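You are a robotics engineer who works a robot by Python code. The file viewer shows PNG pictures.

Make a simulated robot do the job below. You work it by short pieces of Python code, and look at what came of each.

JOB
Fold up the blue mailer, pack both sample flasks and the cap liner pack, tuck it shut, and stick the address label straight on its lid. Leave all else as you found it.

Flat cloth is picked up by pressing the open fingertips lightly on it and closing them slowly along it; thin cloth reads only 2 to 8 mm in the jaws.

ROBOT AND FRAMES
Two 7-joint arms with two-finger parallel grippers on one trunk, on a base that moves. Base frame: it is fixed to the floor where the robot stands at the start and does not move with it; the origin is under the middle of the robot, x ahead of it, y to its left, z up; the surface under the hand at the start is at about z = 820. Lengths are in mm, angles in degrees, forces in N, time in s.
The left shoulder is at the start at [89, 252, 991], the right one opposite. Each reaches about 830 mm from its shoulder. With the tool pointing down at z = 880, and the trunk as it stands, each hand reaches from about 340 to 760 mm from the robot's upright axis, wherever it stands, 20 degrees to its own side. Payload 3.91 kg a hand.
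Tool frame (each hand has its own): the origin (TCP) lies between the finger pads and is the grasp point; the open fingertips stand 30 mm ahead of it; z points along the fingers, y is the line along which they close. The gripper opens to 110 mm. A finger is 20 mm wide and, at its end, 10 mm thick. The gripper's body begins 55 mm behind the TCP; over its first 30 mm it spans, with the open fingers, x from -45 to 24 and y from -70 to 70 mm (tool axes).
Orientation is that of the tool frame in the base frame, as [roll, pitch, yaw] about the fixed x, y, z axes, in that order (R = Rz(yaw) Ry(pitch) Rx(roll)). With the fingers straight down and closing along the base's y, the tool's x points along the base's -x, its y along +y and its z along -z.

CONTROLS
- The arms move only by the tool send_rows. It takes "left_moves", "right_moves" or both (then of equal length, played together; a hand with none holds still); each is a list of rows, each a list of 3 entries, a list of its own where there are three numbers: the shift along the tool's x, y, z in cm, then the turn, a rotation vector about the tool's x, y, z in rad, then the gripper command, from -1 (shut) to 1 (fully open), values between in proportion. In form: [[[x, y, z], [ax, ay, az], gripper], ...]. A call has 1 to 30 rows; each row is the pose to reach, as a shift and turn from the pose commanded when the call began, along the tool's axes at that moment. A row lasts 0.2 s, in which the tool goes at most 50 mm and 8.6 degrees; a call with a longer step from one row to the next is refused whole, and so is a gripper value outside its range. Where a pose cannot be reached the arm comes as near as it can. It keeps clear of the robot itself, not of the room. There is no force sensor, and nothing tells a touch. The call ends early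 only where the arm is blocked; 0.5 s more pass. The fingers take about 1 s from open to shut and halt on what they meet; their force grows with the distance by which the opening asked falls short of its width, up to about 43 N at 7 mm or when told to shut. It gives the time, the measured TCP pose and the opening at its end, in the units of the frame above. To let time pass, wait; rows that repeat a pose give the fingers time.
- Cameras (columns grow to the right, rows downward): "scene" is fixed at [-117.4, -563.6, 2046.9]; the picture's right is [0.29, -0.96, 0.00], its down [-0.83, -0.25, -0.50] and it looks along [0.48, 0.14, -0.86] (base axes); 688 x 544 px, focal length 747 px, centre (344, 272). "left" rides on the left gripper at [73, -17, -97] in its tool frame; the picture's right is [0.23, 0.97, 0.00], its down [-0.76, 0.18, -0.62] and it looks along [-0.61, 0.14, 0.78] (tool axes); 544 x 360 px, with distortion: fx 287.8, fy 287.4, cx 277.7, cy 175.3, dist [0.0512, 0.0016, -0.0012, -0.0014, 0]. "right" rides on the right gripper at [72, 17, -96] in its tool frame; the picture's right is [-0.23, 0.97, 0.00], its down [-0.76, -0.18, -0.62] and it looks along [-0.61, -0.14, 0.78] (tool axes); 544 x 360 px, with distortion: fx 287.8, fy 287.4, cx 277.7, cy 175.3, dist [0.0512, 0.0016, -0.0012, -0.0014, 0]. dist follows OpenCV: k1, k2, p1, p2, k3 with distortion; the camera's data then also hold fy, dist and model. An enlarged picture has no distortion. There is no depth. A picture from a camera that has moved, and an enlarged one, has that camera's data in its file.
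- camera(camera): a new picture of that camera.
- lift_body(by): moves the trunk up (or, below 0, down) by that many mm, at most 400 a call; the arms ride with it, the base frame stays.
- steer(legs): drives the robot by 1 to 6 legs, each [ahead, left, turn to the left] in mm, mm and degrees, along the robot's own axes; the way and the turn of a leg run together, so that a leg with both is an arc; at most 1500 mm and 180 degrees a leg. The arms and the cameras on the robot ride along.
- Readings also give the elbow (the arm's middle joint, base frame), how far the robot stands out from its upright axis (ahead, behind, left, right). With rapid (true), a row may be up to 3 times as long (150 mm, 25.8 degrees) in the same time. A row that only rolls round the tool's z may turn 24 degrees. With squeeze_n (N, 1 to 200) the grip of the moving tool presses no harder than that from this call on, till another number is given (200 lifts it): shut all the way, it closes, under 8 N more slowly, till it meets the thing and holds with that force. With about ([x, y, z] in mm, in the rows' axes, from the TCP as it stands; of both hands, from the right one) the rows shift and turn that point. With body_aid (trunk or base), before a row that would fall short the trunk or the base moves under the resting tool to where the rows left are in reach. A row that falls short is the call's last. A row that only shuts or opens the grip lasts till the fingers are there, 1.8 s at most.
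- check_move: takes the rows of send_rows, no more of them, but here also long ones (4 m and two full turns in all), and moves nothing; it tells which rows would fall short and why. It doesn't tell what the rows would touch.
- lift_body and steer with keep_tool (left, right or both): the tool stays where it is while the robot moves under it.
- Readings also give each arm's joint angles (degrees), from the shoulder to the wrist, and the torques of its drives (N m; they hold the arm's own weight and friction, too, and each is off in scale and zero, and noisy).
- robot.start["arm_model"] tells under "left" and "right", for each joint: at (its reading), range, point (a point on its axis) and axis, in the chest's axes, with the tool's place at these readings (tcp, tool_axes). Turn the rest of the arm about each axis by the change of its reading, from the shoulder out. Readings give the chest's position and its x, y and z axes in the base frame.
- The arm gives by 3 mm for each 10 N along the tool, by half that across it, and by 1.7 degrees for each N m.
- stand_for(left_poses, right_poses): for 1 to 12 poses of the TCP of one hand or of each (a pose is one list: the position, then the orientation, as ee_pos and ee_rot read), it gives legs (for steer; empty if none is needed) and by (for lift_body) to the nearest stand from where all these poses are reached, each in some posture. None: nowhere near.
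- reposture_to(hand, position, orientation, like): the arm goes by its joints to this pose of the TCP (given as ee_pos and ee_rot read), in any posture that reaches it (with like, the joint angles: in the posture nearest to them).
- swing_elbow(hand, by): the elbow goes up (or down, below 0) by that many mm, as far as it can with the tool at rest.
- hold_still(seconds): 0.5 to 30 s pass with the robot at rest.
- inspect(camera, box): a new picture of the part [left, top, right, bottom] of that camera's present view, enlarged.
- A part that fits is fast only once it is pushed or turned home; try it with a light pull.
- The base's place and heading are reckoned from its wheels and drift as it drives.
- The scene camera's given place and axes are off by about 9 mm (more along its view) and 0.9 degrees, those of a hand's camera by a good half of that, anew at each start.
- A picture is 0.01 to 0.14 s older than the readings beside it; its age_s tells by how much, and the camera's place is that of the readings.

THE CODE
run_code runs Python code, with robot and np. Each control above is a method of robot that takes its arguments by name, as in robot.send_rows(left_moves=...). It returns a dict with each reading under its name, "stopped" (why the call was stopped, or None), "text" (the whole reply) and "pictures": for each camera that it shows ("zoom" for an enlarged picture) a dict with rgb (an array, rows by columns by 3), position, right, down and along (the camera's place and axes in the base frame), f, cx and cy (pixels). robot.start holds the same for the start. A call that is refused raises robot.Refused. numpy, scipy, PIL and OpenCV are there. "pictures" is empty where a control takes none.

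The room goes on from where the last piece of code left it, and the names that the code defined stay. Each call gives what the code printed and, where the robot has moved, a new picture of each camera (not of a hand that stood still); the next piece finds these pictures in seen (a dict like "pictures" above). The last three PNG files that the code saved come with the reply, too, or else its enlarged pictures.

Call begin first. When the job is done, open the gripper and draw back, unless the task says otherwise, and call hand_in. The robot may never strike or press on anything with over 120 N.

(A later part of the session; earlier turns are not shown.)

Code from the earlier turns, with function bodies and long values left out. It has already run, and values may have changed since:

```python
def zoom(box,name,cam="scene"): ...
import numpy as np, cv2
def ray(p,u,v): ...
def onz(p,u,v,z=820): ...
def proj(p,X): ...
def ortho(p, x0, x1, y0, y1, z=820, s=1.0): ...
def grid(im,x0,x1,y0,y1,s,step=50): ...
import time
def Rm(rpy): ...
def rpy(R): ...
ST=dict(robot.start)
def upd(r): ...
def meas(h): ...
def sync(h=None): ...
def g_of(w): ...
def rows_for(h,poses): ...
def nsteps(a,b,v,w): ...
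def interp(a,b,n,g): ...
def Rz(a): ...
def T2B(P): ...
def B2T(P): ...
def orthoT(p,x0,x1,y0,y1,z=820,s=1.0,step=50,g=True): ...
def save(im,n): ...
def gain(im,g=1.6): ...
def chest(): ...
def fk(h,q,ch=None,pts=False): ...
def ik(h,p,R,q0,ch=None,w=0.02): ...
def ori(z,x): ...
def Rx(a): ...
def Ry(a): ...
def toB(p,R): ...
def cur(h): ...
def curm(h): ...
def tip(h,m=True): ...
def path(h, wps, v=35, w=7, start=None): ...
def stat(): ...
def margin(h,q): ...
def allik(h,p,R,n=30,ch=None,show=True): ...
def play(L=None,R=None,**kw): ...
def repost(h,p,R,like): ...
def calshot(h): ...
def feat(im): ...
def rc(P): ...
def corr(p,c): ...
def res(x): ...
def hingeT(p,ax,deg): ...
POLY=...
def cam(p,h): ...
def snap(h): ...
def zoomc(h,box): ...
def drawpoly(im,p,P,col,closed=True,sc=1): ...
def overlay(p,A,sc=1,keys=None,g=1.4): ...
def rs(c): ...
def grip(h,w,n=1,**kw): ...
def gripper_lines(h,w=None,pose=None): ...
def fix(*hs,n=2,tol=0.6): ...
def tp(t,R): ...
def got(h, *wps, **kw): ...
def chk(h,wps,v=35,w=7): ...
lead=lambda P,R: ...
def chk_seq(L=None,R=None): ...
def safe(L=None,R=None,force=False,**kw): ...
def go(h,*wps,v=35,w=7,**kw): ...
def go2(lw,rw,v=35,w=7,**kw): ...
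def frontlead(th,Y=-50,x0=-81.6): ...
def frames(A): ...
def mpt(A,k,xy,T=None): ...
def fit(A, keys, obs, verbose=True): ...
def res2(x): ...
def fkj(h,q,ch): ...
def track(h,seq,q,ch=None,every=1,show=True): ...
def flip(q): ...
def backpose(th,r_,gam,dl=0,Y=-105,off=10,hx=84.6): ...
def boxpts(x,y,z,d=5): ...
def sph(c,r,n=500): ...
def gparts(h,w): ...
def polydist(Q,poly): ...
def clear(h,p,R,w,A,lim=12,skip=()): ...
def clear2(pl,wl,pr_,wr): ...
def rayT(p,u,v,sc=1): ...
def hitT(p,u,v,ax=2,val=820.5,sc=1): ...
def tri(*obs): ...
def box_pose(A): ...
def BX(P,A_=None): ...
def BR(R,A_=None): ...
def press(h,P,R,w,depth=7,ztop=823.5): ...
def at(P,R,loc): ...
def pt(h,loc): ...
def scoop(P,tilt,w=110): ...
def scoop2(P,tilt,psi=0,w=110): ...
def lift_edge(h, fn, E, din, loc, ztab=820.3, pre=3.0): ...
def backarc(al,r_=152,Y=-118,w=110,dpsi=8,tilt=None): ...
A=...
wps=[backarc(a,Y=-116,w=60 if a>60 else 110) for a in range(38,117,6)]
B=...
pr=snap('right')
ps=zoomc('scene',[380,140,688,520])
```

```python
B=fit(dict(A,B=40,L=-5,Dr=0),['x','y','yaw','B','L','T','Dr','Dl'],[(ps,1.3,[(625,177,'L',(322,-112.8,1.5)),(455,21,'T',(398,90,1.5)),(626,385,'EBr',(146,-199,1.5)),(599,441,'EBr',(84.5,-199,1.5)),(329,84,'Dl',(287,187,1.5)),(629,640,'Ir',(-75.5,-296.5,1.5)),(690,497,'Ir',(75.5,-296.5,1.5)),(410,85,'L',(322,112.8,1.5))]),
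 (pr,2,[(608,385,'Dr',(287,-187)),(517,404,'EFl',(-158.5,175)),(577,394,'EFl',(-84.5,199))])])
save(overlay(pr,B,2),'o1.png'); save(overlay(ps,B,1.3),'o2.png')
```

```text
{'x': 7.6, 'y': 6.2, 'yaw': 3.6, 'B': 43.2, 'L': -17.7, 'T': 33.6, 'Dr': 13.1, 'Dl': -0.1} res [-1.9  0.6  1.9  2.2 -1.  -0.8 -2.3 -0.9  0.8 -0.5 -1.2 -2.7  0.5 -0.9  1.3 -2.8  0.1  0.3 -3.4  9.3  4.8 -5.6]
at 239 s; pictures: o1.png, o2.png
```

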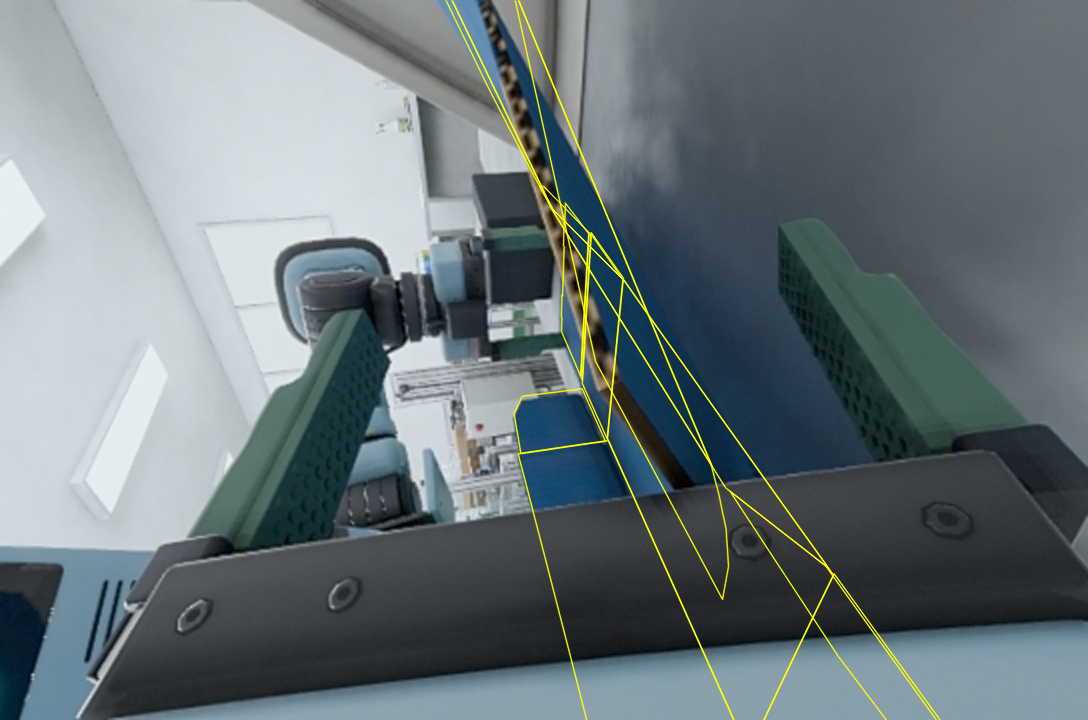

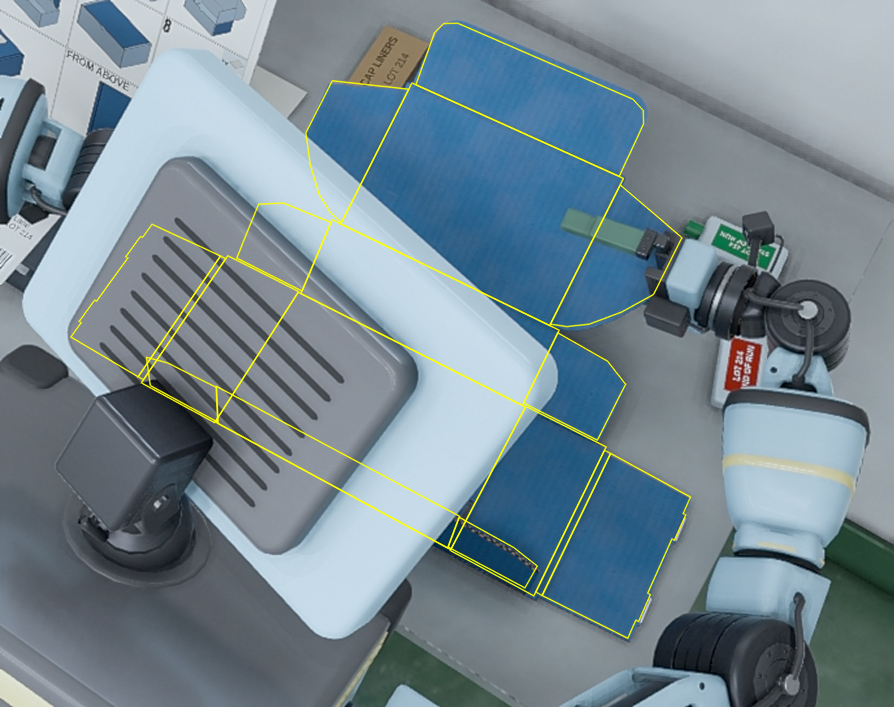

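```python
def pinchB(Bd,dirn,s=64,Y=-120,w=3,dz=0,A_=None):
    u=lambda a:np.array([np.cos(np.radians(a)),0,np.sin(np.radians(a))]); n=lambda a:np.array([np.sin(np.radians(a)),0,-np.cos(np.radians(a))])
    P=np.array([81.6,Y,823.3+dz])+83.4*u(Bd)+s*u(dirn)+3.0*n(dirn)
    return scoop2(BX(P,A_),90,dirn,w)
go('right',*[backarc(a,r_=148,Y=-120,w=110,dpsi=0) for a in range(26,69,6)],v=16,w=6)
for w_ in(110,80,55,30,14):
    go('right',pinchB(75,75,w=w_),v=6); 
fix('right',n=1); stat()
B=dict(A); B.update(B=75,L=0,Dr=5); save(overlay(snap('right'),B,2),'o1.png')
for Bd,dn in((100,80),(120,82),(142,84)):
    B=dict(A); B.update(B=Bd,L=dn-Bd); q=pinchB(Bd,dn); print(Bd,clear('right',q[0],q[1],3,B,25),clear('left',*curm('left'),110,B,30,skip=('Il',)))
print(chk_seq(R=path('right',[pinchB(b,np.interp(b,[75,142],[75,84])) for b in range(80,143,6)])))
```

```text
left tcp [-19.6 274.3 853.3] tip [-19.5 274.2 823.3] err [-1.   1.7  9.8] aerr [-0.2 -0.1  0.2] w 109.8 q [ 132.    57.2 -104.9  129.1  -90.2   81.3  165.5]
right tcp [ 128.  -135.6  966.6] tip [ 125.7 -105.7  966.7] err [-1.2 -0.4 -0.1] aerr [ 0.3 -0.2  0. ] w 14.3 q [ 74.9  37.2 -27.9  85.5 -46.2  75.  -54.5]
100 {'f+:L': 6, 'f+:Dr': 1, 'f-:L': 6, 'f-:Dr': -1, 'body:Dr': 17} {'f+:table': 3, 'f-:table': 3}
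120 {'f+:L': 6, 'f+:Dr': 1, 'f-:L': 6, 'f-:Dr': -1, 'body:Dr': 17} {'f+:table': 3, 'f-:table': 3}
142 {'f+:L': 6, 'f+:Dr': 1, 'f-:L': 6, 'f-:Dr': -1, 'body:Dr': 17} {'f+:table': 3, 'f-:table': 3}
every row is in reach
at 248 s; pictures: scene, right, o1.png
```

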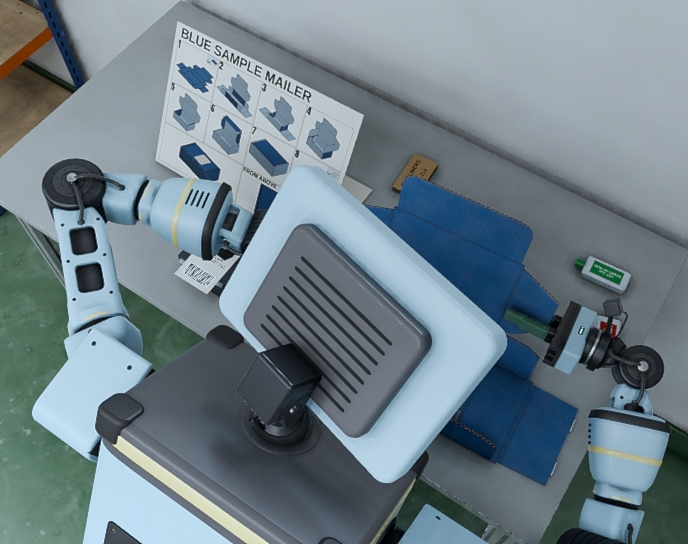

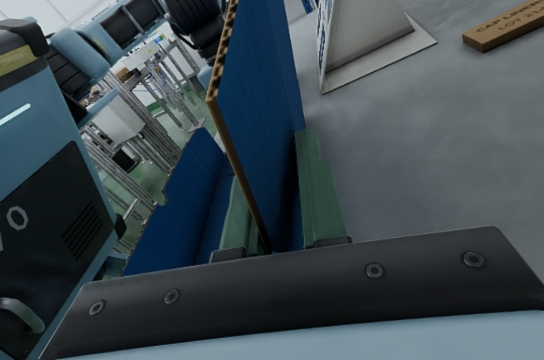

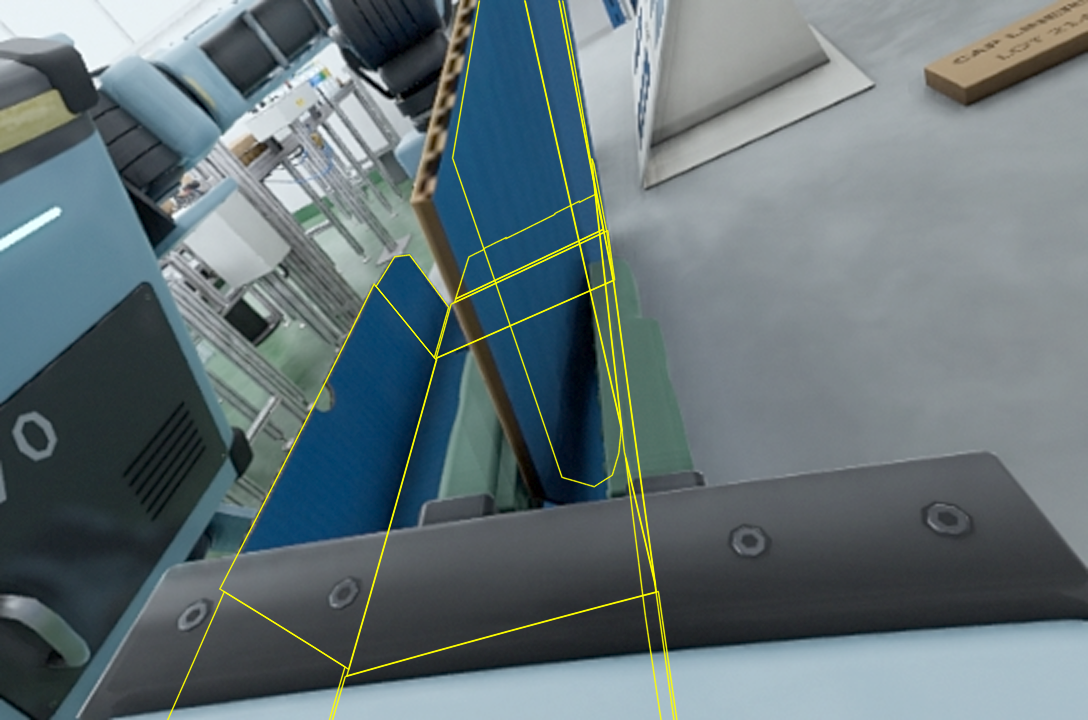

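```python
for n,s in(('l',1),('r',-1)): POLY['D'+n]=[(x,s*y) for x,y in[(166.5,112.8),(170,128),(180,146),(201,168),(229,187),(286,187),(314,112.8)]]
q=pinchB(75,75,w=3); go('right',(q[0],q[1],8),v=3); grip('right',0,3,squeeze_n=30); print(ST['right_grip_width'])
def pb(b,d,dz=1.0): q=pinchB(b,d,dz=dz); return (q[0],q[1],0)
go('right',*[pb(b,np.interp(b,[75,142],[75,84])) for b in range(80,111,5)],v=9); stat(); print(np.array(ST['right_joint torques']))
go('right',*[pb(b,np.interp(b,[75,142],[75,84])) for b in list(range(115,141,5))],v=9); stat(); print(np.array(ST['right_joint torques']))
B=dict(A); B.update(B=140,L=84-140,Dr=0); save(overlay(snap('right'),B,2),'o1.png'); save(overlay(snap('left'),B,1.5),'o2.png')
```

```text
2.2
left tcp [-19.4 272.  852.6] tip [-19.4 271.9 822.6] err [-0.9 -0.6  9.1] aerr [-0.1 -0.  -1.5] w 109.9 q [ 132.    57.2 -104.9  129.2  -90.2   81.3  164. ]
right tcp [  80.1 -142.6  967.8] tip [  78.1 -112.7  967.8] err [ 0.7 -3.5  2.4] aerr [ 0.2 -1.  -0.6] w 2.5 q [ 66.4  42.6 -23.2  98.6 -45.7  70.4 -56.8]
[9.9 5.1 3.2 6.  0.4 1.1 0.5]
left tcp [-21.4 273.7 853.4] tip [-21.4 273.6 823.4] err [-2.8  1.1  9.9] aerr [-0.1 -0.  -0.6] w 109.8 q [ 131.9   57.1 -104.9  129.   -90.1   81.3  164.8]
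right tcp [  36.  -143.5  945.7] tip [  33.4 -113.6  945.8] err [-3.7 -1.3  4.3] aerr [ 0.1 -0.1  0.7] w 2.5 q [ 57.2  45.4 -19.8 106.2 -44.9  69.1 -61.9]
[ 7.6  7.5  2.9  0.7 -1.9 -0.5 -0.2]
at 254 s; pictures: scene, right, o1.png, o2.png
```

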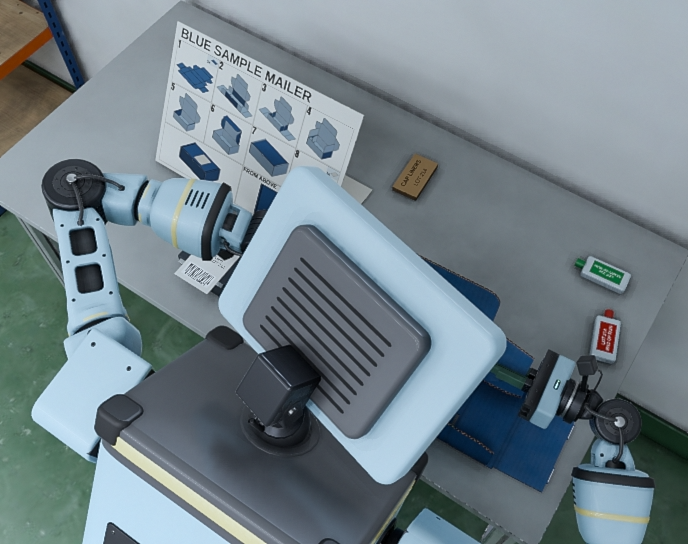

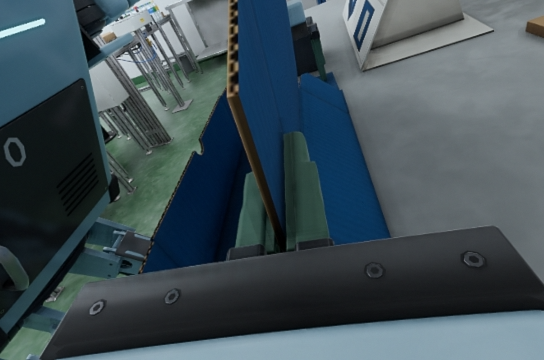

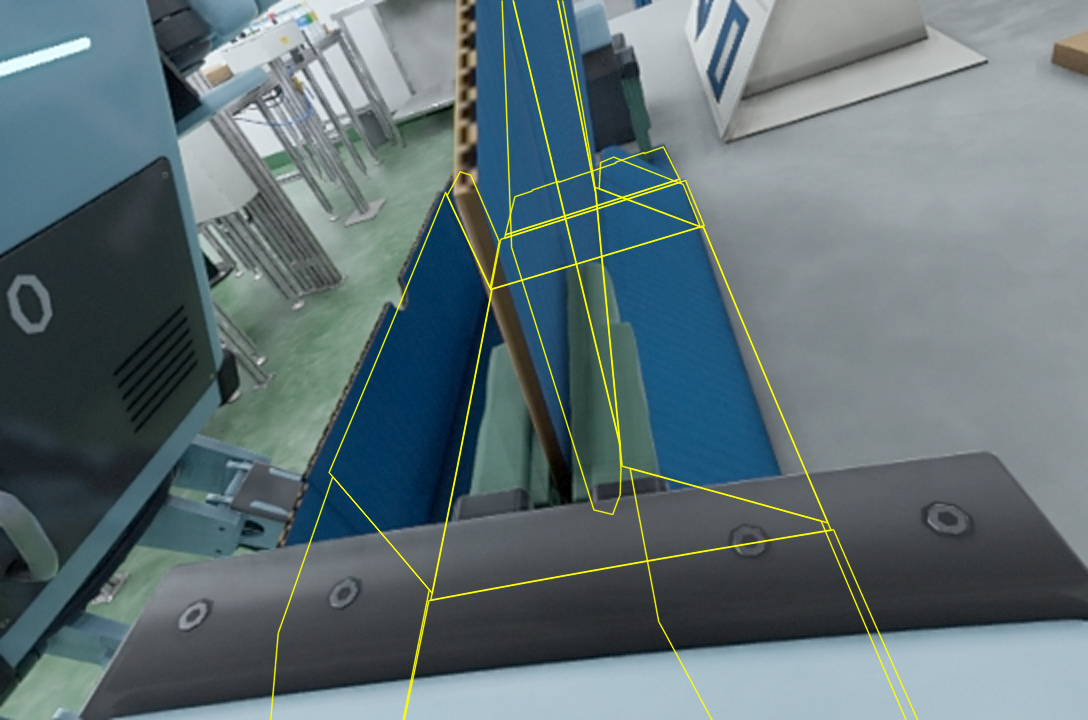

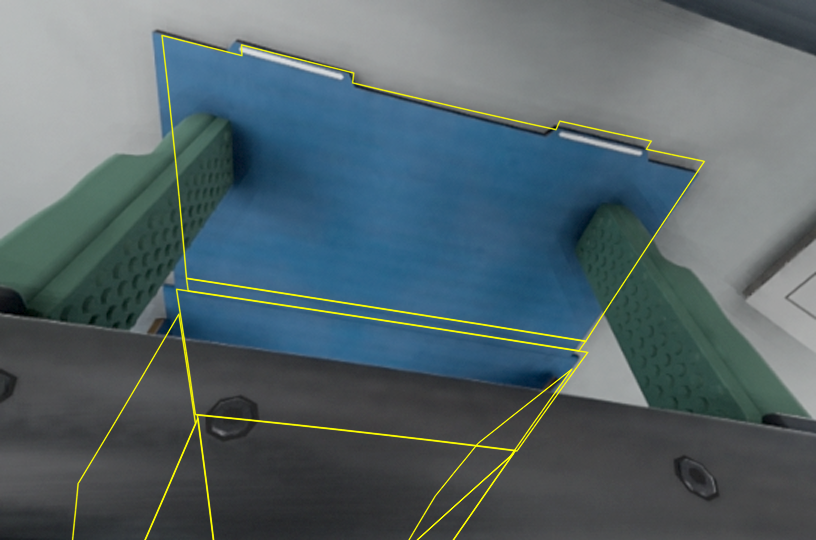

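```python
pr=snap('right'); pl=snap('left')
pzz=zoomc('right',[270,40,400,130]); save(overlay(pzz,B,2,keys=[]),'o1.png')
ps=zoomc('scene',[400,240,640,500]); save(overlay(ps,B,1.5),'o2.png')
```

```text
at 254 s; pictures: o1.png, o2.png
```

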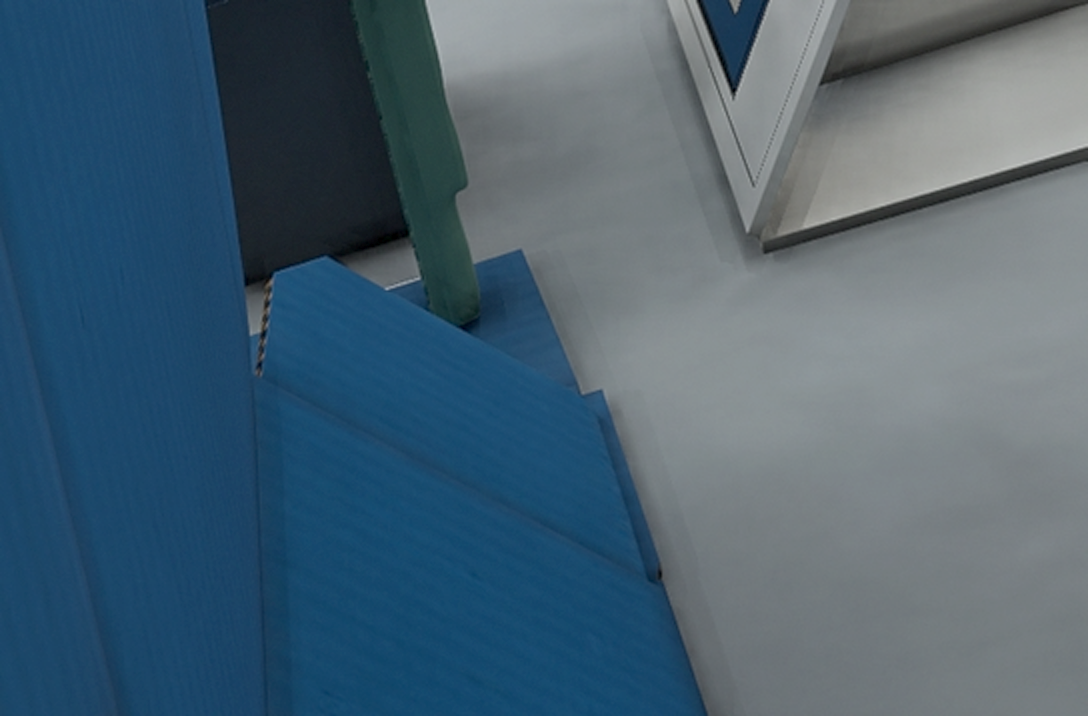

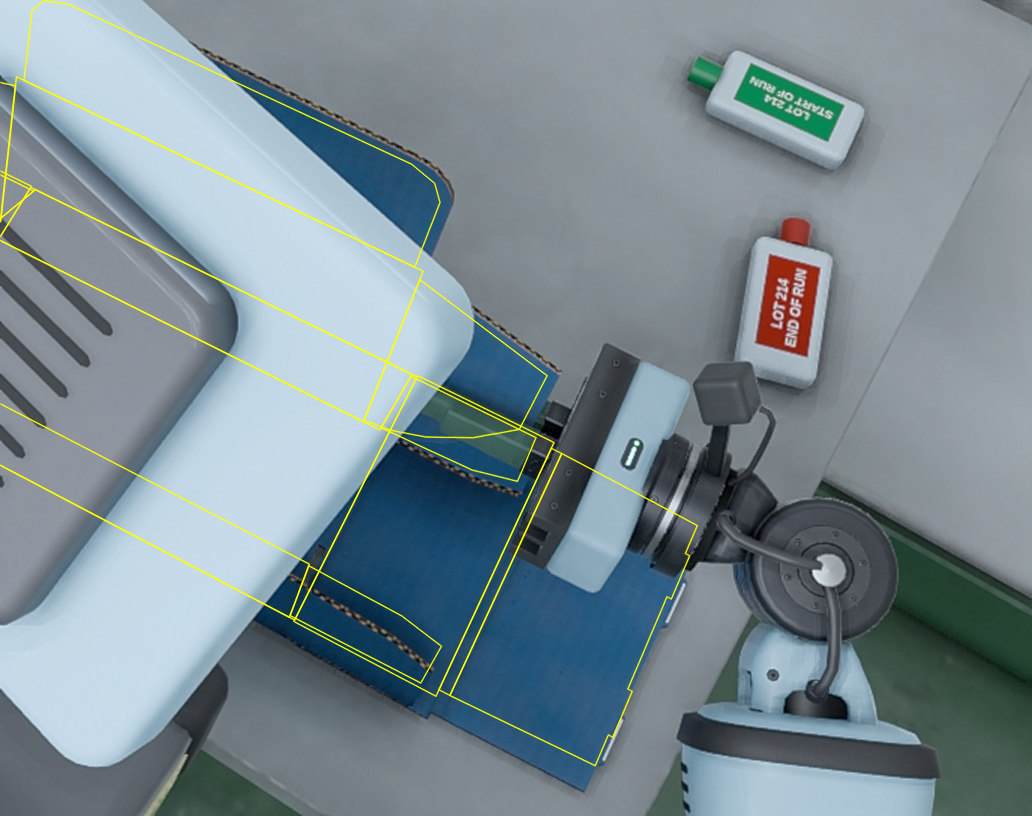

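```python
B=fit(dict(A,B=138,L=-56),['x','y','yaw','B','L','Dr','T'],[(pzz,2,[(521,250,'Il',(75.5,296.5,1.5)),(602,391,'Sl',(82.5,209,1.5)),(327,256,'EBl',(146,199,-1.5)),(275,274,'EBl',(158.5,175,-1.5)),(260,377,'EBl',(162,122.5,-1.5)),(582,394,'EBl',(84.5,199,-1.5))]),
 (ps,1.5,[(584,791,'Ir',(-75.5,-296.5,1.5)),(429,716,'Sr',(-82.5,-209,1.5)),(521,494,'EBr',(146,-199)),(430,668,'EFr',(-146,-199)),(560,373,'Dr',(286,-187)),(432,162,'T',(398,-90))]),
 (pr,2,[(465,187,'Dr',(286,-187))])])
p,R=curm('right'); T=frames(B); print((p+30*R[:,2]-T['Dr'][:3,3])@T['Dr'][:3,:3], (R.T@T['Dr'][:3,:3]).round(2).tolist())
```

```text
{'x': -5.7, 'y': 3.5, 'yaw': 2.8, 'B': 132.6, 'L': -59.1, 'Dr': 15.0, 'T': 25.8} res [ -4.    8.6  -6.6   5.6   2.9   6.1   2.3   0.5   6.5  -1.1   9.5  17.3  -1.9  -0.1  -5.4   0.4  -3.4  -3.4  -1.6  -0.5 -11.8  -1.6 -10.4  -5.7   1.4   2.1]
[ 227.1 -121.3    8. ] [[0.98, -0.04, 0.17], [0.18, 0.29, -0.94], [-0.01, 0.95, 0.3]]
at 254 s; pictures: none, as the robot has not moved
```

```python
HZ=[0.0]
def hingeT(p,ax,deg):
    R=cv2.Rodrigues(np.array(ax,float)*np.radians(deg))[0]; M=np.eye(4); M[:3,:3]=R; p=np.array([*p,HZ[0]]); M[:3,3]=p-R@p; return M
ob=[(pzz,2,[(521,250,'Il',(75.5,296.5,1.5)),(602,391,'Sl',(82.5,209,1.5)),(327,256,'EBl',(146,199,-1.5)),(275,274,'EBl',(158.5,175,-1.5)),(260,377,'EBl',(162,122.5,-1.5)),(582,394,'EBl',(84.5,199,-1.5))])]
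for hz in(-1.5,0,1.5,3):
    HZ[0]=hz; fit(B,['x','y','B'],ob)
HZ[0]=1.5
A.update(x=-3,y=4,yaw=3.2)
def pb(b,d,dz=3.0): q=pinchB(b,d,dz=dz); return (q[0],q[1],0)
go('right',*[pb(b,np.interp(b,[90,140],[76,83])) for b in range(130,89,-5)],v=9); stat(); print(np.array(ST['right_joint torques']))
grip('right',25,3); grip('right',70,3); grip('right',110,3); upd(robot.hold_still(seconds=1))
pr=snap('right'); B=dict(A); B.update(B=88,L=-10,Dr=10); save(overlay(pr,B,2),'o1.png')
```

```text
{'x': -5.4, 'y': 12.2, 'B': 133.2} res [ -4.6  -5.1  -8.4 -12.    1.    6.6   1.    1.4   5.1  -2.2   4.8  12.3]
{'x': -5.3, 'y': 9.2, 'B': 134.4} res [-3.4 -0.6 -6.7 -6.2 -0.3  4.1 -1.5  0.1  2.1 -2.5  9.   5.5]
{'x': -5.1, 'y': 6.1, 'B': 135.6} res [-2.1  3.9 -4.8 -0.3 -1.7  1.5 -4.1 -1.2 -1.  -2.7 13.2 -1.6]
{'x': -5.0, 'y': 3.0, 'B': 136.8} res [-0.7  8.5 -2.8  5.6 -3.1 -1.1 -6.7 -2.5 -4.3 -3.  17.3 -8.9]
left tcp [-21.2 273.5 853.4] tip [-21.1 273.4 823.4] err [-2.6  1.   9.9] aerr [-0.2 -0.  -0.2] w 109.8 q [ 132.    57.2 -104.9  129.2  -90.2   81.3  165.2]
right tcp [ 101.8 -140.1  970.1] tip [ 100.  -110.1  970.1] err [-2.   0.2 -1.3] aerr [0.  0.1 0.3] w 2.6 q [ 70.5  40.6 -25.5  93.2 -46.   71.8 -52.9]
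[16.   6.4  8.2  4.7  0.9 -0.8 -0.2]
at 261 s; pictures: scene, right, o1.png
```

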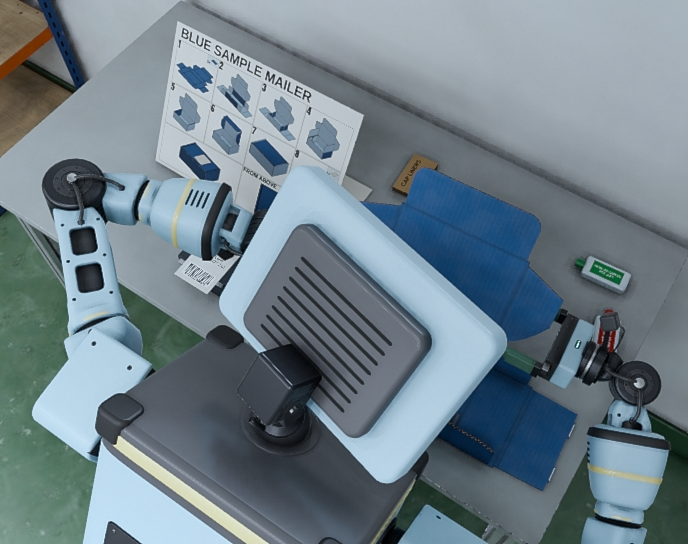

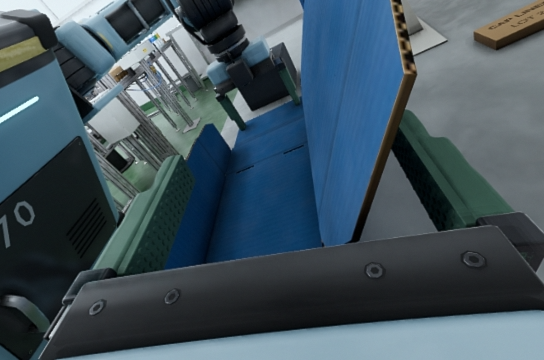

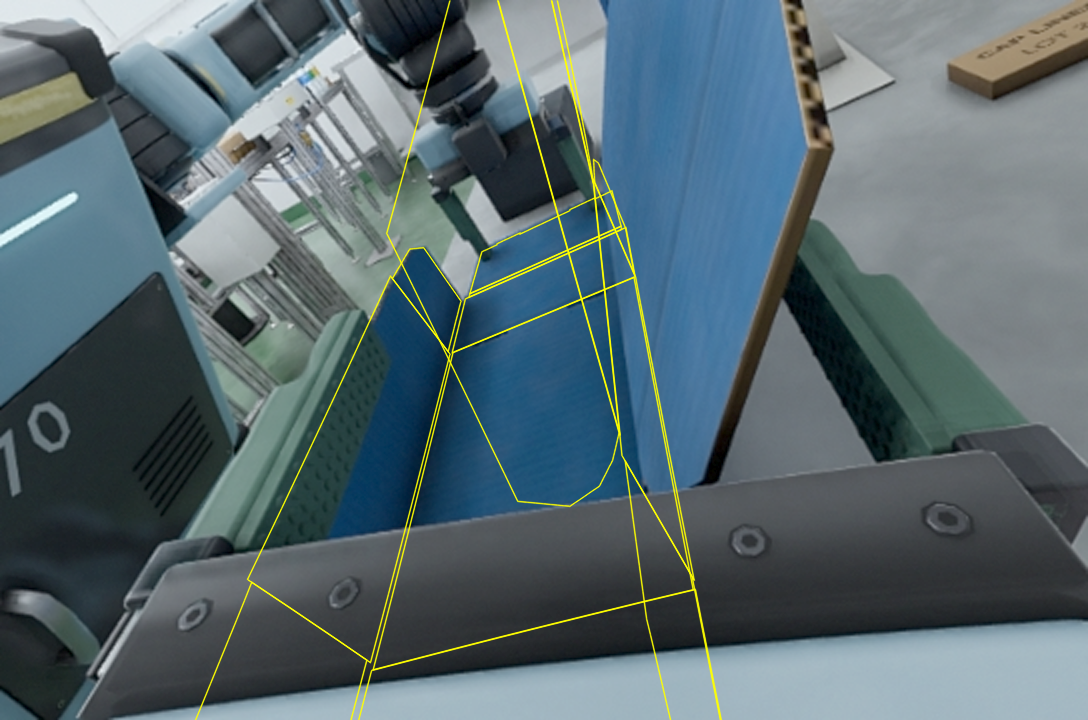

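```python
p,R=cur('right'); go('right',(p-90*R[:,2],R),v=20)
RS=ori([0,1,0],[0,0,1])
go('right',([70,-270,1000],Rx(10)@RS)); stat()
pr=snap('right'); save(overlay(pr,B,2,keys=[]),'o1.png'); ps=zoomc('scene',[360,140,640,500]); save(overlay(ps,B,1.5,keys=[]),'o2.png')
```

```text
left tcp [-21.1 273.4 853.4] tip [-21.1 273.3 823.4] err [-2.6  0.9  9.9] aerr [-0.2 -0.  -0.2] w 109.8 q [ 132.2   57.2 -104.8  129.3  -90.    81.4  165.2]
right tcp [  69.8 -269.3  998.6] tip [  69.9 -239.7 1003.6] err [-0.2  0.7 -1.4] aerr [-0.4  0.1 -0.3] w 109.8 q [ 57.7  49.6  -7.3  92.  -31.3  79.9 -70.2]
at 263 s; pictures: scene, right, o1.png, o2.png
```

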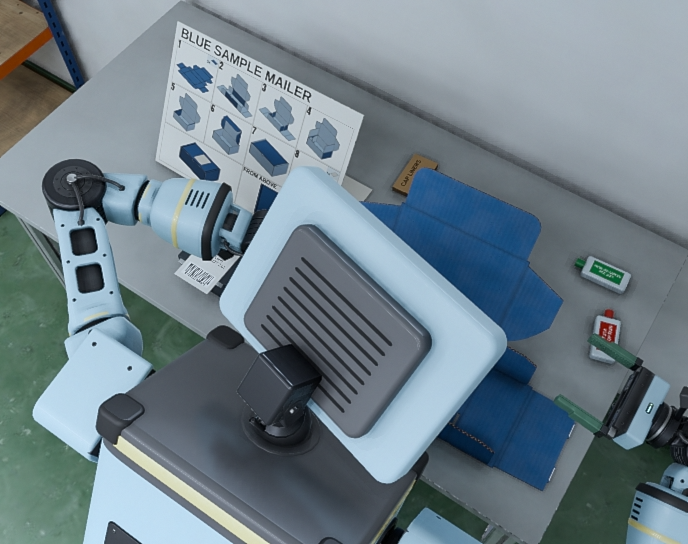

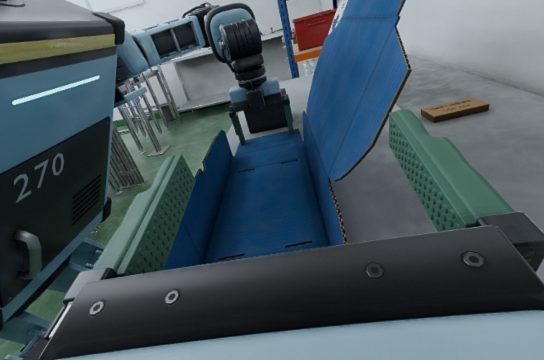

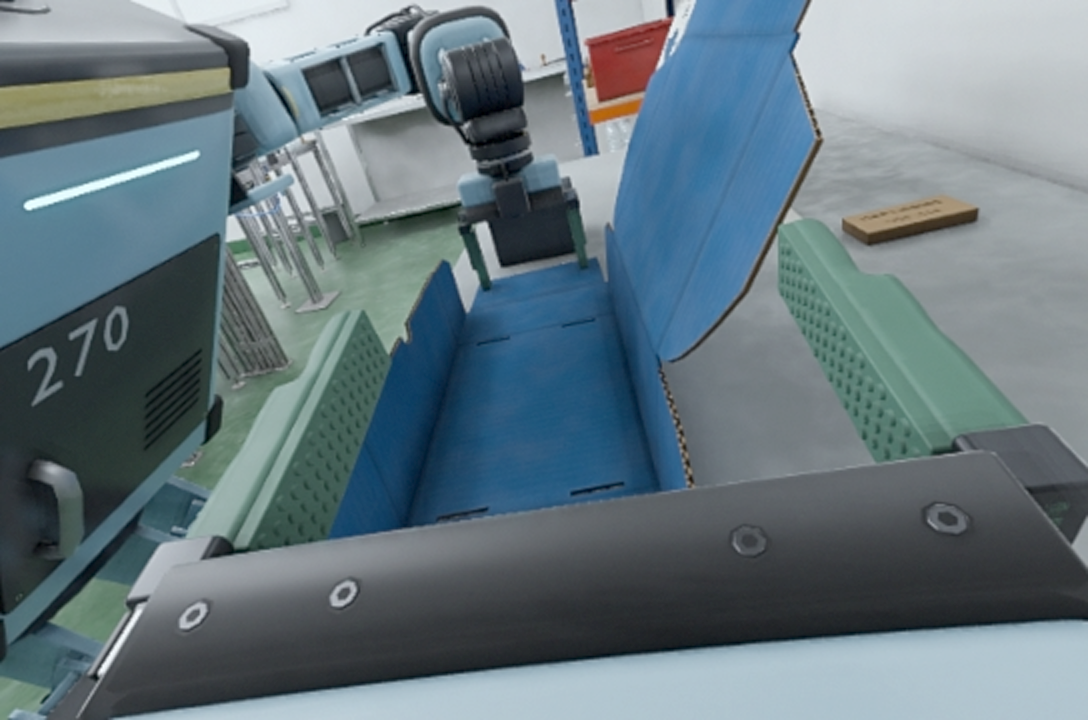

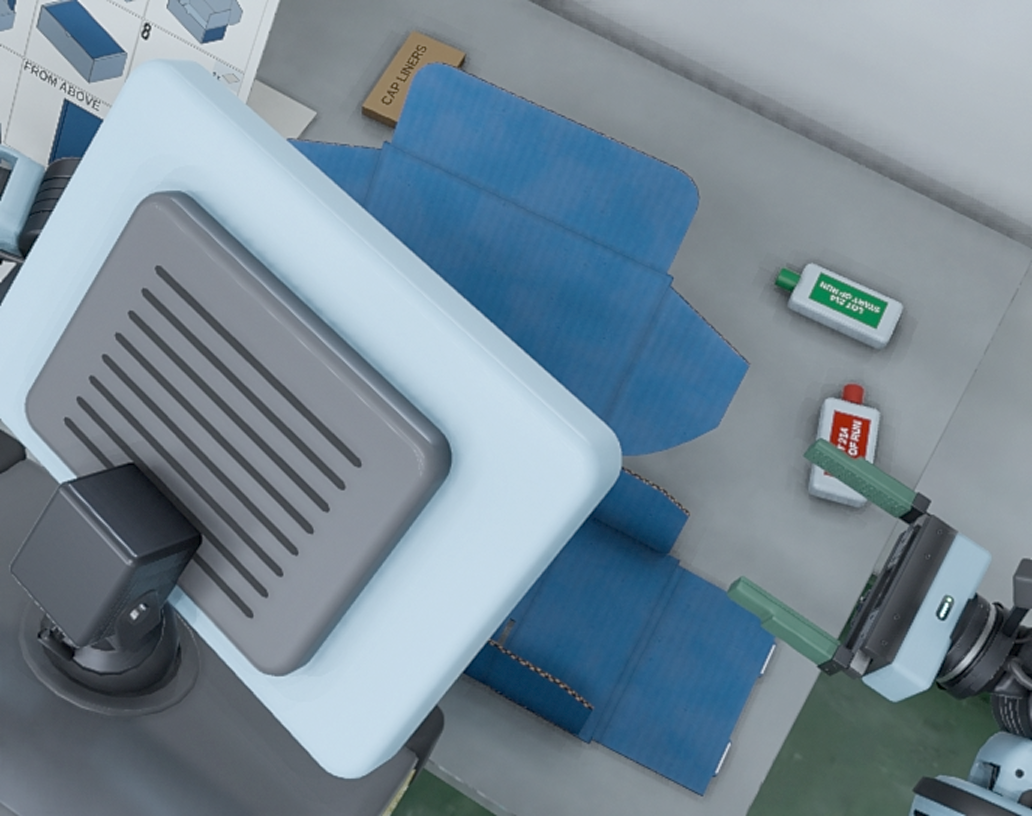

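```python
A=fit(dict(A,B=84,L=-28,Dr=5),['x','y','yaw','F','B','L','Dr','T'],[(pr,2,[(597,489,'bot',(43,-119,1.5)),(578,322,'bot',(43,119,1.5)),(493,341,'bot',(-43,119,1.5)),(463,516,'bot',(-43,-119,1.5)),(661,361,'B',(165,-122.5)),(821,140,'Dr',(286,-187)),(796,36,'L',(322,-112.8)),(608,224,'EBl',(146,199)),(444,261,'EFl',(-146,199))]),
 (ps,1.5,[(703,794,'Ir',(-75.5,-296.5,1.5)),(688,514,'EBr',(146,-199)),(592,708,'EFr',(-146,-199)),(749,364,'Dr',(286,-187)),(672,277,'L',(322,-112.8)),(385,142,'L',(322,112.8)),(441,63,'T',(398,90))])])
save(overlay(pr,A,2),'o1.png')
```

```text
{'x': -3.3, 'y': 2.4, 'yaw': 3.3, 'F': 89.6, 'B': 81.9, 'L': -20.7, 'Dr': 2.9, 'T': 1.7} res [ 1.1  0.8  0.5  3.2  0.8  2.2  0.2 -0.8  3.7  0.  -2.2  8.8  0.3 -0.2  0.4  5.   2.6  3.8  0.9 -0.3  1.9 -4.3 -0.7  0.8 -3.   0.5 -3.5 -2.2 -0.5 -0.2  1.3
  1.5]
at 263 s; pictures: o1.png
```

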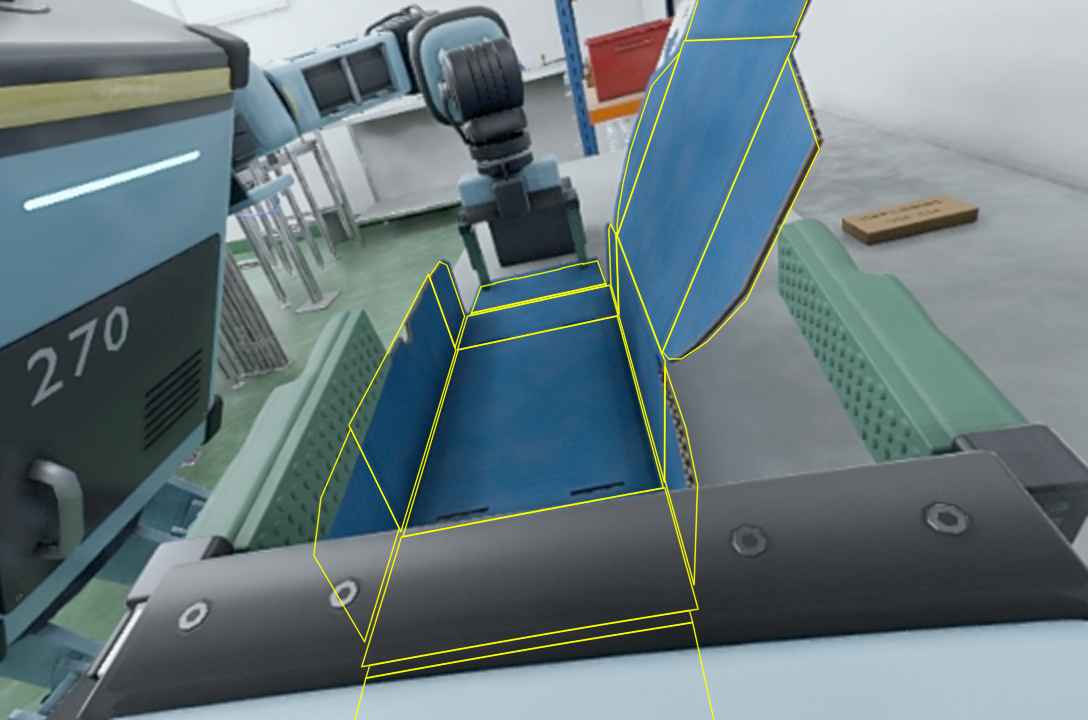

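```python
def backpush(th,r_=66,Y=-95,gam=18,dl=28,off=0,roll=None):
    g=np.radians(gam); d=np.radians(dl)
    z=np.array([-np.sin(d)*np.cos(g),np.cos(d)*np.cos(g),np.sin(g)]); R0=ori(z,[0,0,-1.])
    R=BR(Ry(-th)@R0)
    c=BX(np.array([81.6,Y,823.3])+Ry(-th)@np.array([r_,0,-3.0-off]))
    return (at(c,R,(-10,0,30)),R,0)
for th in(70,82,100,120,143):
    q=backpush(max(th,82),off=max(0,82-th)); Bm=dict(A,B=max(th,82),L=np.interp(th,[82,143],[-21,3])); print(th,q[0],clear('right',q[0],q[1],0,Bm,15),clear('left',*curm('left'),110,Bm,30,skip=('Il',)))
q0=backpush(82,off=14); pre=(q0[0]+[0,-130,25],q0[1],0)
wps=[pre,q0]+[backpush(t) for t in range(82,144,6)]
print(chk_seq(R=path('right',wps))); track('right',path('right',wps),ST['right_joint angles'],every=5);
```

```text
70 [ 129.  -107.7  895.8] {'f+:B': 12, 'f-:B': 12, 'f-:L': 14, 'body:Dr': -1} {'f+:table': 3, 'f-:table': 3}
82 [ 117.2 -108.4  897.5] {'f+:B': 0, 'f+:L': 10, 'f+:EBr': 7, 'f+:Dr': 10, 'f-:B': 0, 'f-:L': 5, 'f-:EBr': 9, 'f-:Dr': 5, 'body:EBr': 13, 'body:Dr': -1} {'f+:table': 3, 'f-:table': 3}
100 [  92.7 -109.8  903.8] {'f+:B': 0, 'f+:L': 10, 'f+:EBr': 7, 'f+:Dr': 10, 'f-:B': 0, 'f-:L': 5, 'f-:EBr': 9, 'f-:Dr': 7, 'body:EBr': 13, 'body:Dr': -1} {'f+:table': 3, 'f-:table': 3}
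120 [  64.7 -111.4  901.7] {'f+:B': 0, 'f+:L': 10, 'f+:EBr': 7, 'f+:Dr': 11, 'f-:B': 0, 'f-:L': 5, 'f-:EBr': 9, 'f-:Dr': 7, 'body:EBr': 13, 'body:Dr': -1} {'f+:table': 3, 'f-:table': 3}
143 [  35.8 -113.   887.6] {'f+:B': 0, 'f+:L': 10, 'f+:EBr': 7, 'f+:Dr': 11, 'f-:B': 0, 'f-:L': 5, 'f-:EBr': 9, 'f-:Dr': 8, 'body:EBr': 13, 'body:Dr': 2} {'f+:table': 3, 'f-:table': 3}
every row is in reach
0 e0 m36 [ 59.  52. -11.  92. -31.  79. -65.] elbow [-224. -477.  887.]
5 e0 m36 [ 74.  59. -31.  88. -35.  79. -38.] elbow [-202. -494.  939.]
10 e0 m26 [ 93.  55. -52.  78. -39.  89. -10.] elbow [-155. -477.  972.]
15 e0 m13 [109.  45. -76.  59. -35. 102.  11.] elbow [ -96. -433. 1007.]
20 e0 m32 [109.  40. -82.  73. -33.  83.  16.] elbow [ -77. -406.  999.]
25 e0 m44 [107.  53. -78. 100. -46.  62.   5.] elbow [-129. -467. 1006.]
30 e0 m24 [ 99.  65. -76. 120. -63.  40.  -8.] elbow [-188. -506.  999.]
at 263 s; pictures: scene
```

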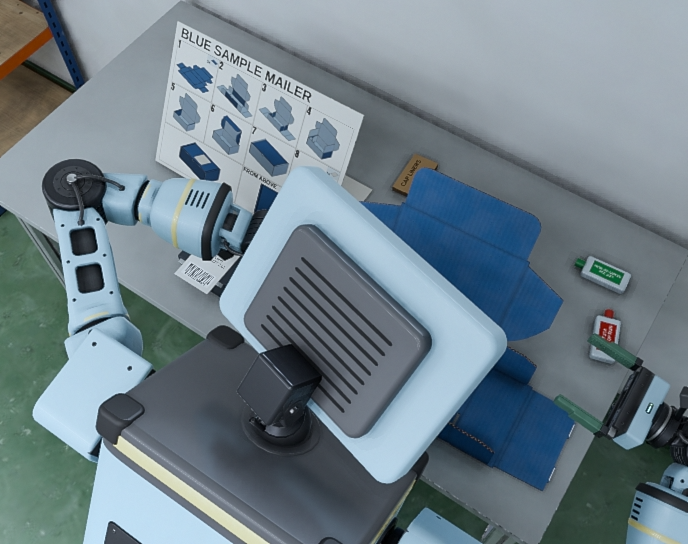

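```python
kw=dict(gam=34,dl=18,Y=-106)
ok=True
for th in(70,82,100,120,143):
    q=backpush(max(th,82),off=max(0,82-th),**kw); Bm=dict(A,B=max(th,82),L=np.interp(th,[82,143],[-21,3])); c=clear('right',q[0],q[1],0,Bm,25); print(th,{k:v for k,v in c.items() if k[0]!='f'})
    ok&=all(v>3 for k,v in c.items() if k[0]!='f')
q0=backpush(82,off=12,**kw); pre=(q0[0]+[0,-120,20],q0[1],0)
print(clear('right',pre[0],pre[1],0,A,25))
wps=[pre,q0]+[backpush(t,**kw) for t in range(82,144,6)]
print(chk_seq(R=path('right',wps)),ok)
if ok:
    go('right',(cur('right')[0]+[20,-20,0],Rx(-10)@Ry(45)@RS,0),pre); sync('right'); go('right',q0,v=20); sync('right')
    go('right',*[backpush(t,**kw) for t in range(82,143,5)],v=12)
    c=BR(np.eye(3)).T@(pt('right',(-10,0,30))-BX([81.6,0,823.3])); print(c,np.degrees(np.arctan2(c[2],c[0]))+2.6); stat()
    pr=snap('right'); save(overlay(pr,dict(A,B=142,L=0),2),'o1.png')
```

```text
70 {'body:table': 5, 'body:Dr': 21, 'body:red': 22, 'cam:table': 18, 'wrist:red': 16}
82 {'body:table': 7, 'body:Dr': 9, 'cam:table': 20, 'wrist:red': 18}
100 {'body:Dr': 19}
120 {}
143 {}
{'body:red': 1, 'cam:red': 9}
right hand would fall short: row 16, 17 (row 16: joint 6 at its end (1 is at the shoulder); short by 8.0 mm and 8.0 degrees; another posture of the arm reaches the last pose; with body_aid the robot looks for a place from which the rows are in reach) True
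right hand would fall short: row 18 (row 18: joint 6 at its end (1 is at the shoulder); short by 10.0 mm and 6.0 degrees; the last pose is in reach with the trunk moved by -200.0 mm; with body_aid the robot looks for a place from which the rows are in reach)
Traceback (most recent call last):
  File "code56", line 12, in <module>
    go('right',(cur('right')[0]+[20,-20,0],Rx(-10)@Ry(45)@RS,0),pre); sync('right'); go('right',q0,v=20); sync('right')
    ~~^^^^^^^^^^^^^^^^^^^^^^^^^^^^^^^^^^^^^^^^^^^^^^^^^^^^^^^^^^^^^^
  File "code21", line 12, in go
    return safe(**{'L' if h=='left' else 'R':path(h,wps,v,w)},**kw)
  File "code21", line 9, in safe
    if 'short' in t and not force: print(t); raise RuntimeError('not reachable, not moved')
                                             ^^^^^^^^^^^^^^^^^^^^^^^^^^^^^^^^^^^^^^^^^^^^^^
RuntimeError: not reachable, not moved
at 263 s; pictures: scene
```

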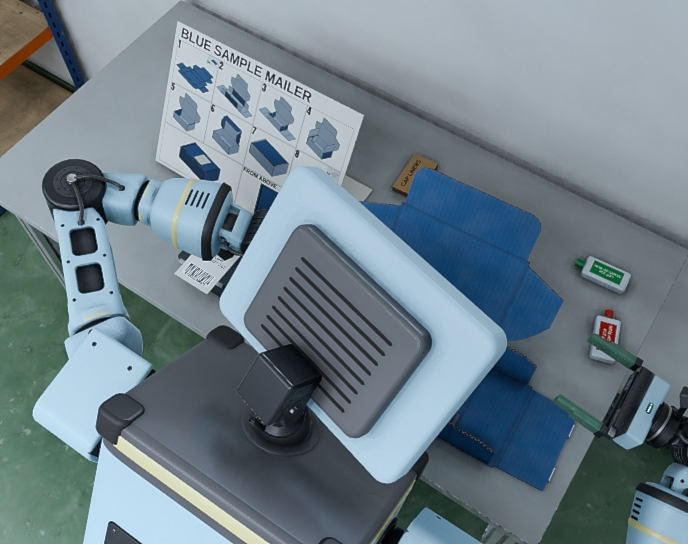

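```python
def backpush2(th,r_=60,Y=-113,w=60,off=0,dl=None):
    dl=np.interp(th,[82,143],[8,22]) if dl is None else dl
    R=BR(Ry(-np.interp(th,[82,143],[-8,8]))@Rx(-dl)@RS)
    c=BX(np.array([81.6,Y,823.3])+Ry(-th)@np.array([r_,0,-3.0-off]))
    return (at(c,R,(-10,w/2,30)),R,w)
def rr(th): return np.interp(th,[82,143],[56,70])
for th in(82,100,120,143):
    q=backpush2(th,rr(th)); Bm=dict(A,B=th,L=np.interp(th,[82,143],[-21,3])); print(th,clear('right',q[0],q[1],60,Bm,20))
q0=backpush2(82,56,off=14); pre=(q0[0]+BR(np.array([0,-105,25.])),q0[1],60)
for q in(q0,pre): print(clear('right',q[0],q[1],60,A,25))
wps=[pre,q0]+[backpush2(t,rr(t)) for t in range(82,144,6)]
print(chk_seq(R=path('right',wps)))
```

```text
82 {'f+:B': 0, 'f+:L': 6, 'f+:EBr': 0, 'f+:Dr': 7, 'body:EBr': 0}
100 {'f+:B': 0, 'f+:L': 5, 'f+:EBr': 0, 'f+:Dr': 6, 'body:EBr': 1, 'body:Dr': 20, 'cam:Dr': 11}
120 {'f+:B': 0, 'f+:L': 9, 'f+:EBr': 1, 'f+:Dr': 9, 'body:EBr': 9, 'body:Dr': 7, 'cam:Dr': 17}
143 {'f+:B': 0, 'f+:L': 9, 'f+:EBr': 2, 'f+:Dr': 10, 'f-:Dr': -1, 'body:EFr': 4, 'body:EBr': 16, 'body:Dr': -1}
{'f+:B': 14, 'f+:L': 15, 'f+:EBr': 14, 'f+:Dr': 16, 'body:EBr': -1, 'cam:Dr': 22}
{}
every row is in reach
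at 263 s; pictures: scene
```

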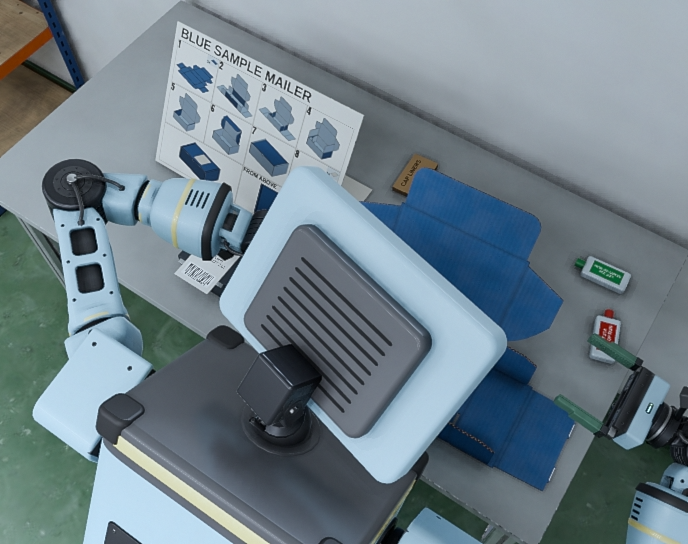

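```python
def bp3(th,r_,Y,w,dl,roll,off=0):
    R=BR(Ry(-roll)@Rx(-dl)@RS)
    c=BX(np.array([81.6,Y,823.3])+Ry(-th)@np.array([r_,0,-3.0-off]))
    return (at(c,R,(-10,w/2,30)),R,w)
import itertools
def score(q,Bm,ign=('f+',)):
    c=clear('right',q[0],q[1],q[2],Bm,14); c={k:v for k,v in c.items() if not k.startswith(ign)}
    return min(list(c.values())+[14]),c
t=time.time()
for th,Ls in((143,(-5,8)),(118,(-12,0))):
    out=[]
    for r_,dl,roll in itertools.product((68,76),(6,11,16),(0,12,24)):
        q=bp3(th,r_,-120,50,dl,roll); sc=[score(q,dict(A,B=th,L=L)) for L in Ls]; out.append((min(s_[0] for s_ in sc),r_,dl,roll,sc[1][1]))
    out.sort(key=lambda a:-a[0]); print(th,*out[:3],sep='\n')
print(score(bp3(82,58,-120,50,8,-8),A),time.time()-t)
```

```text
143
(6, 68, 6, 12, {'f-:Dr': 10, 'body:table': 10, 'body:EFr': 9, 'body:EBr': 6, 'body:Sr': 11, 'body:Mr': 8, 'body:Ir': 7})
(6, 68, 11, 12, {'f-:Dr': 6, 'body:EFr': 8, 'body:EBr': 8, 'body:Dr': 9})
(4, 76, 6, 12, {'f-:Dr': 8, 'body:EFr': 4, 'body:EBr': 7, 'body:Mr': 12, 'body:Ir': 12, 'body:Dr': 13})
118
(14, 76, 11, 12, {})
(14, 76, 11, 24, {})
(13, 76, 11, 0, {'body:EBr': 14, 'body:Dr': 13})
(5, {'body:EBr': 5}) 1.1741154193878174
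at 263 s; pictures: none, as the robot has not moved
```

```python
def bp(th,off=0): 
    f=lambda v:float(np.interp(th,[82,118,143],v)); return bp3(th,f([60,72,68]),-120.5,50,f([8,11,9]),f([-8,10,12]),off)
q0=bp(82,16); pre=(q0[0]+BR(np.array([0,-105,22.])),q0[1],50); print(clear('right',pre[0],pre[1],50,A,25))
go('right',(pre[0]+[0,-10,40],pre[1],50),pre); sync('right'); go('right',pre); go('right',q0,v=15); fix('right',n=1); stat()
save(overlay(snap('right'),A,1.5),'o1.png')
go('right',*[bp(t) for t in range(82,143,5)],v=12)
c=BR(np.eye(3)).T@(pt('right',(-10,25,30))-BX([81.6,0,823.3])); print(c,np.degrees(np.arctan2(c[2],c[0]))+2.6); stat()
pr=snap('right'); save(overlay(pr,dict(A,B=142,L=0),1.5),'o2.png')
go('right',*[bp(t) for t in range(136,81,-6)],bp(82,10),v=12)
go('right',pre,v=20); go('right',([70,-270,1000],Rx(10)@RS,110))
pr=snap('right'); save(overlay(pr,A,2),'o3.png')
```

```text
{}
left tcp [-21.1 273.4 853.4] tip [-21.1 273.3 823.4] err [-2.6  0.9  9.9] aerr [-0.2 -0.  -0.2] w 109.8 q [ 132.2   57.2 -104.8  129.3  -90.    81.4  165.2]
right tcp [  93.2 -140.6  898.7] tip [  90.8 -111.   894.6] err [2.2 0.7 1.2] aerr [ 0.1 -0.1  0.3] w 50.4 q [ 66.3  41.  -27.3  92.4 -52.8  74.7 -63. ]
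[ -49.8 -120.6   46.9] 139.32829606132225
left tcp [-21.2 273.3 853.4] tip [-21.2 273.2 823.4] err [-2.6  0.8  9.9] aerr [-0.2 -0.  -0.6] w 109.9 q [ 132.2   57.2 -104.8  129.3  -90.    81.4  165. ]
right tcp [   9.4 -145.8  879.2] tip [   8.7 -116.1  874.6] err [2.  0.  2.4] aerr [ 0.1 -0.2  0. ] w 50.8 q [ 46.3  48.  -16.8 112.3 -55.1  66.4 -81. ]
at 277 s; pictures: scene, right, o1.png, o2.png, o3.png
```

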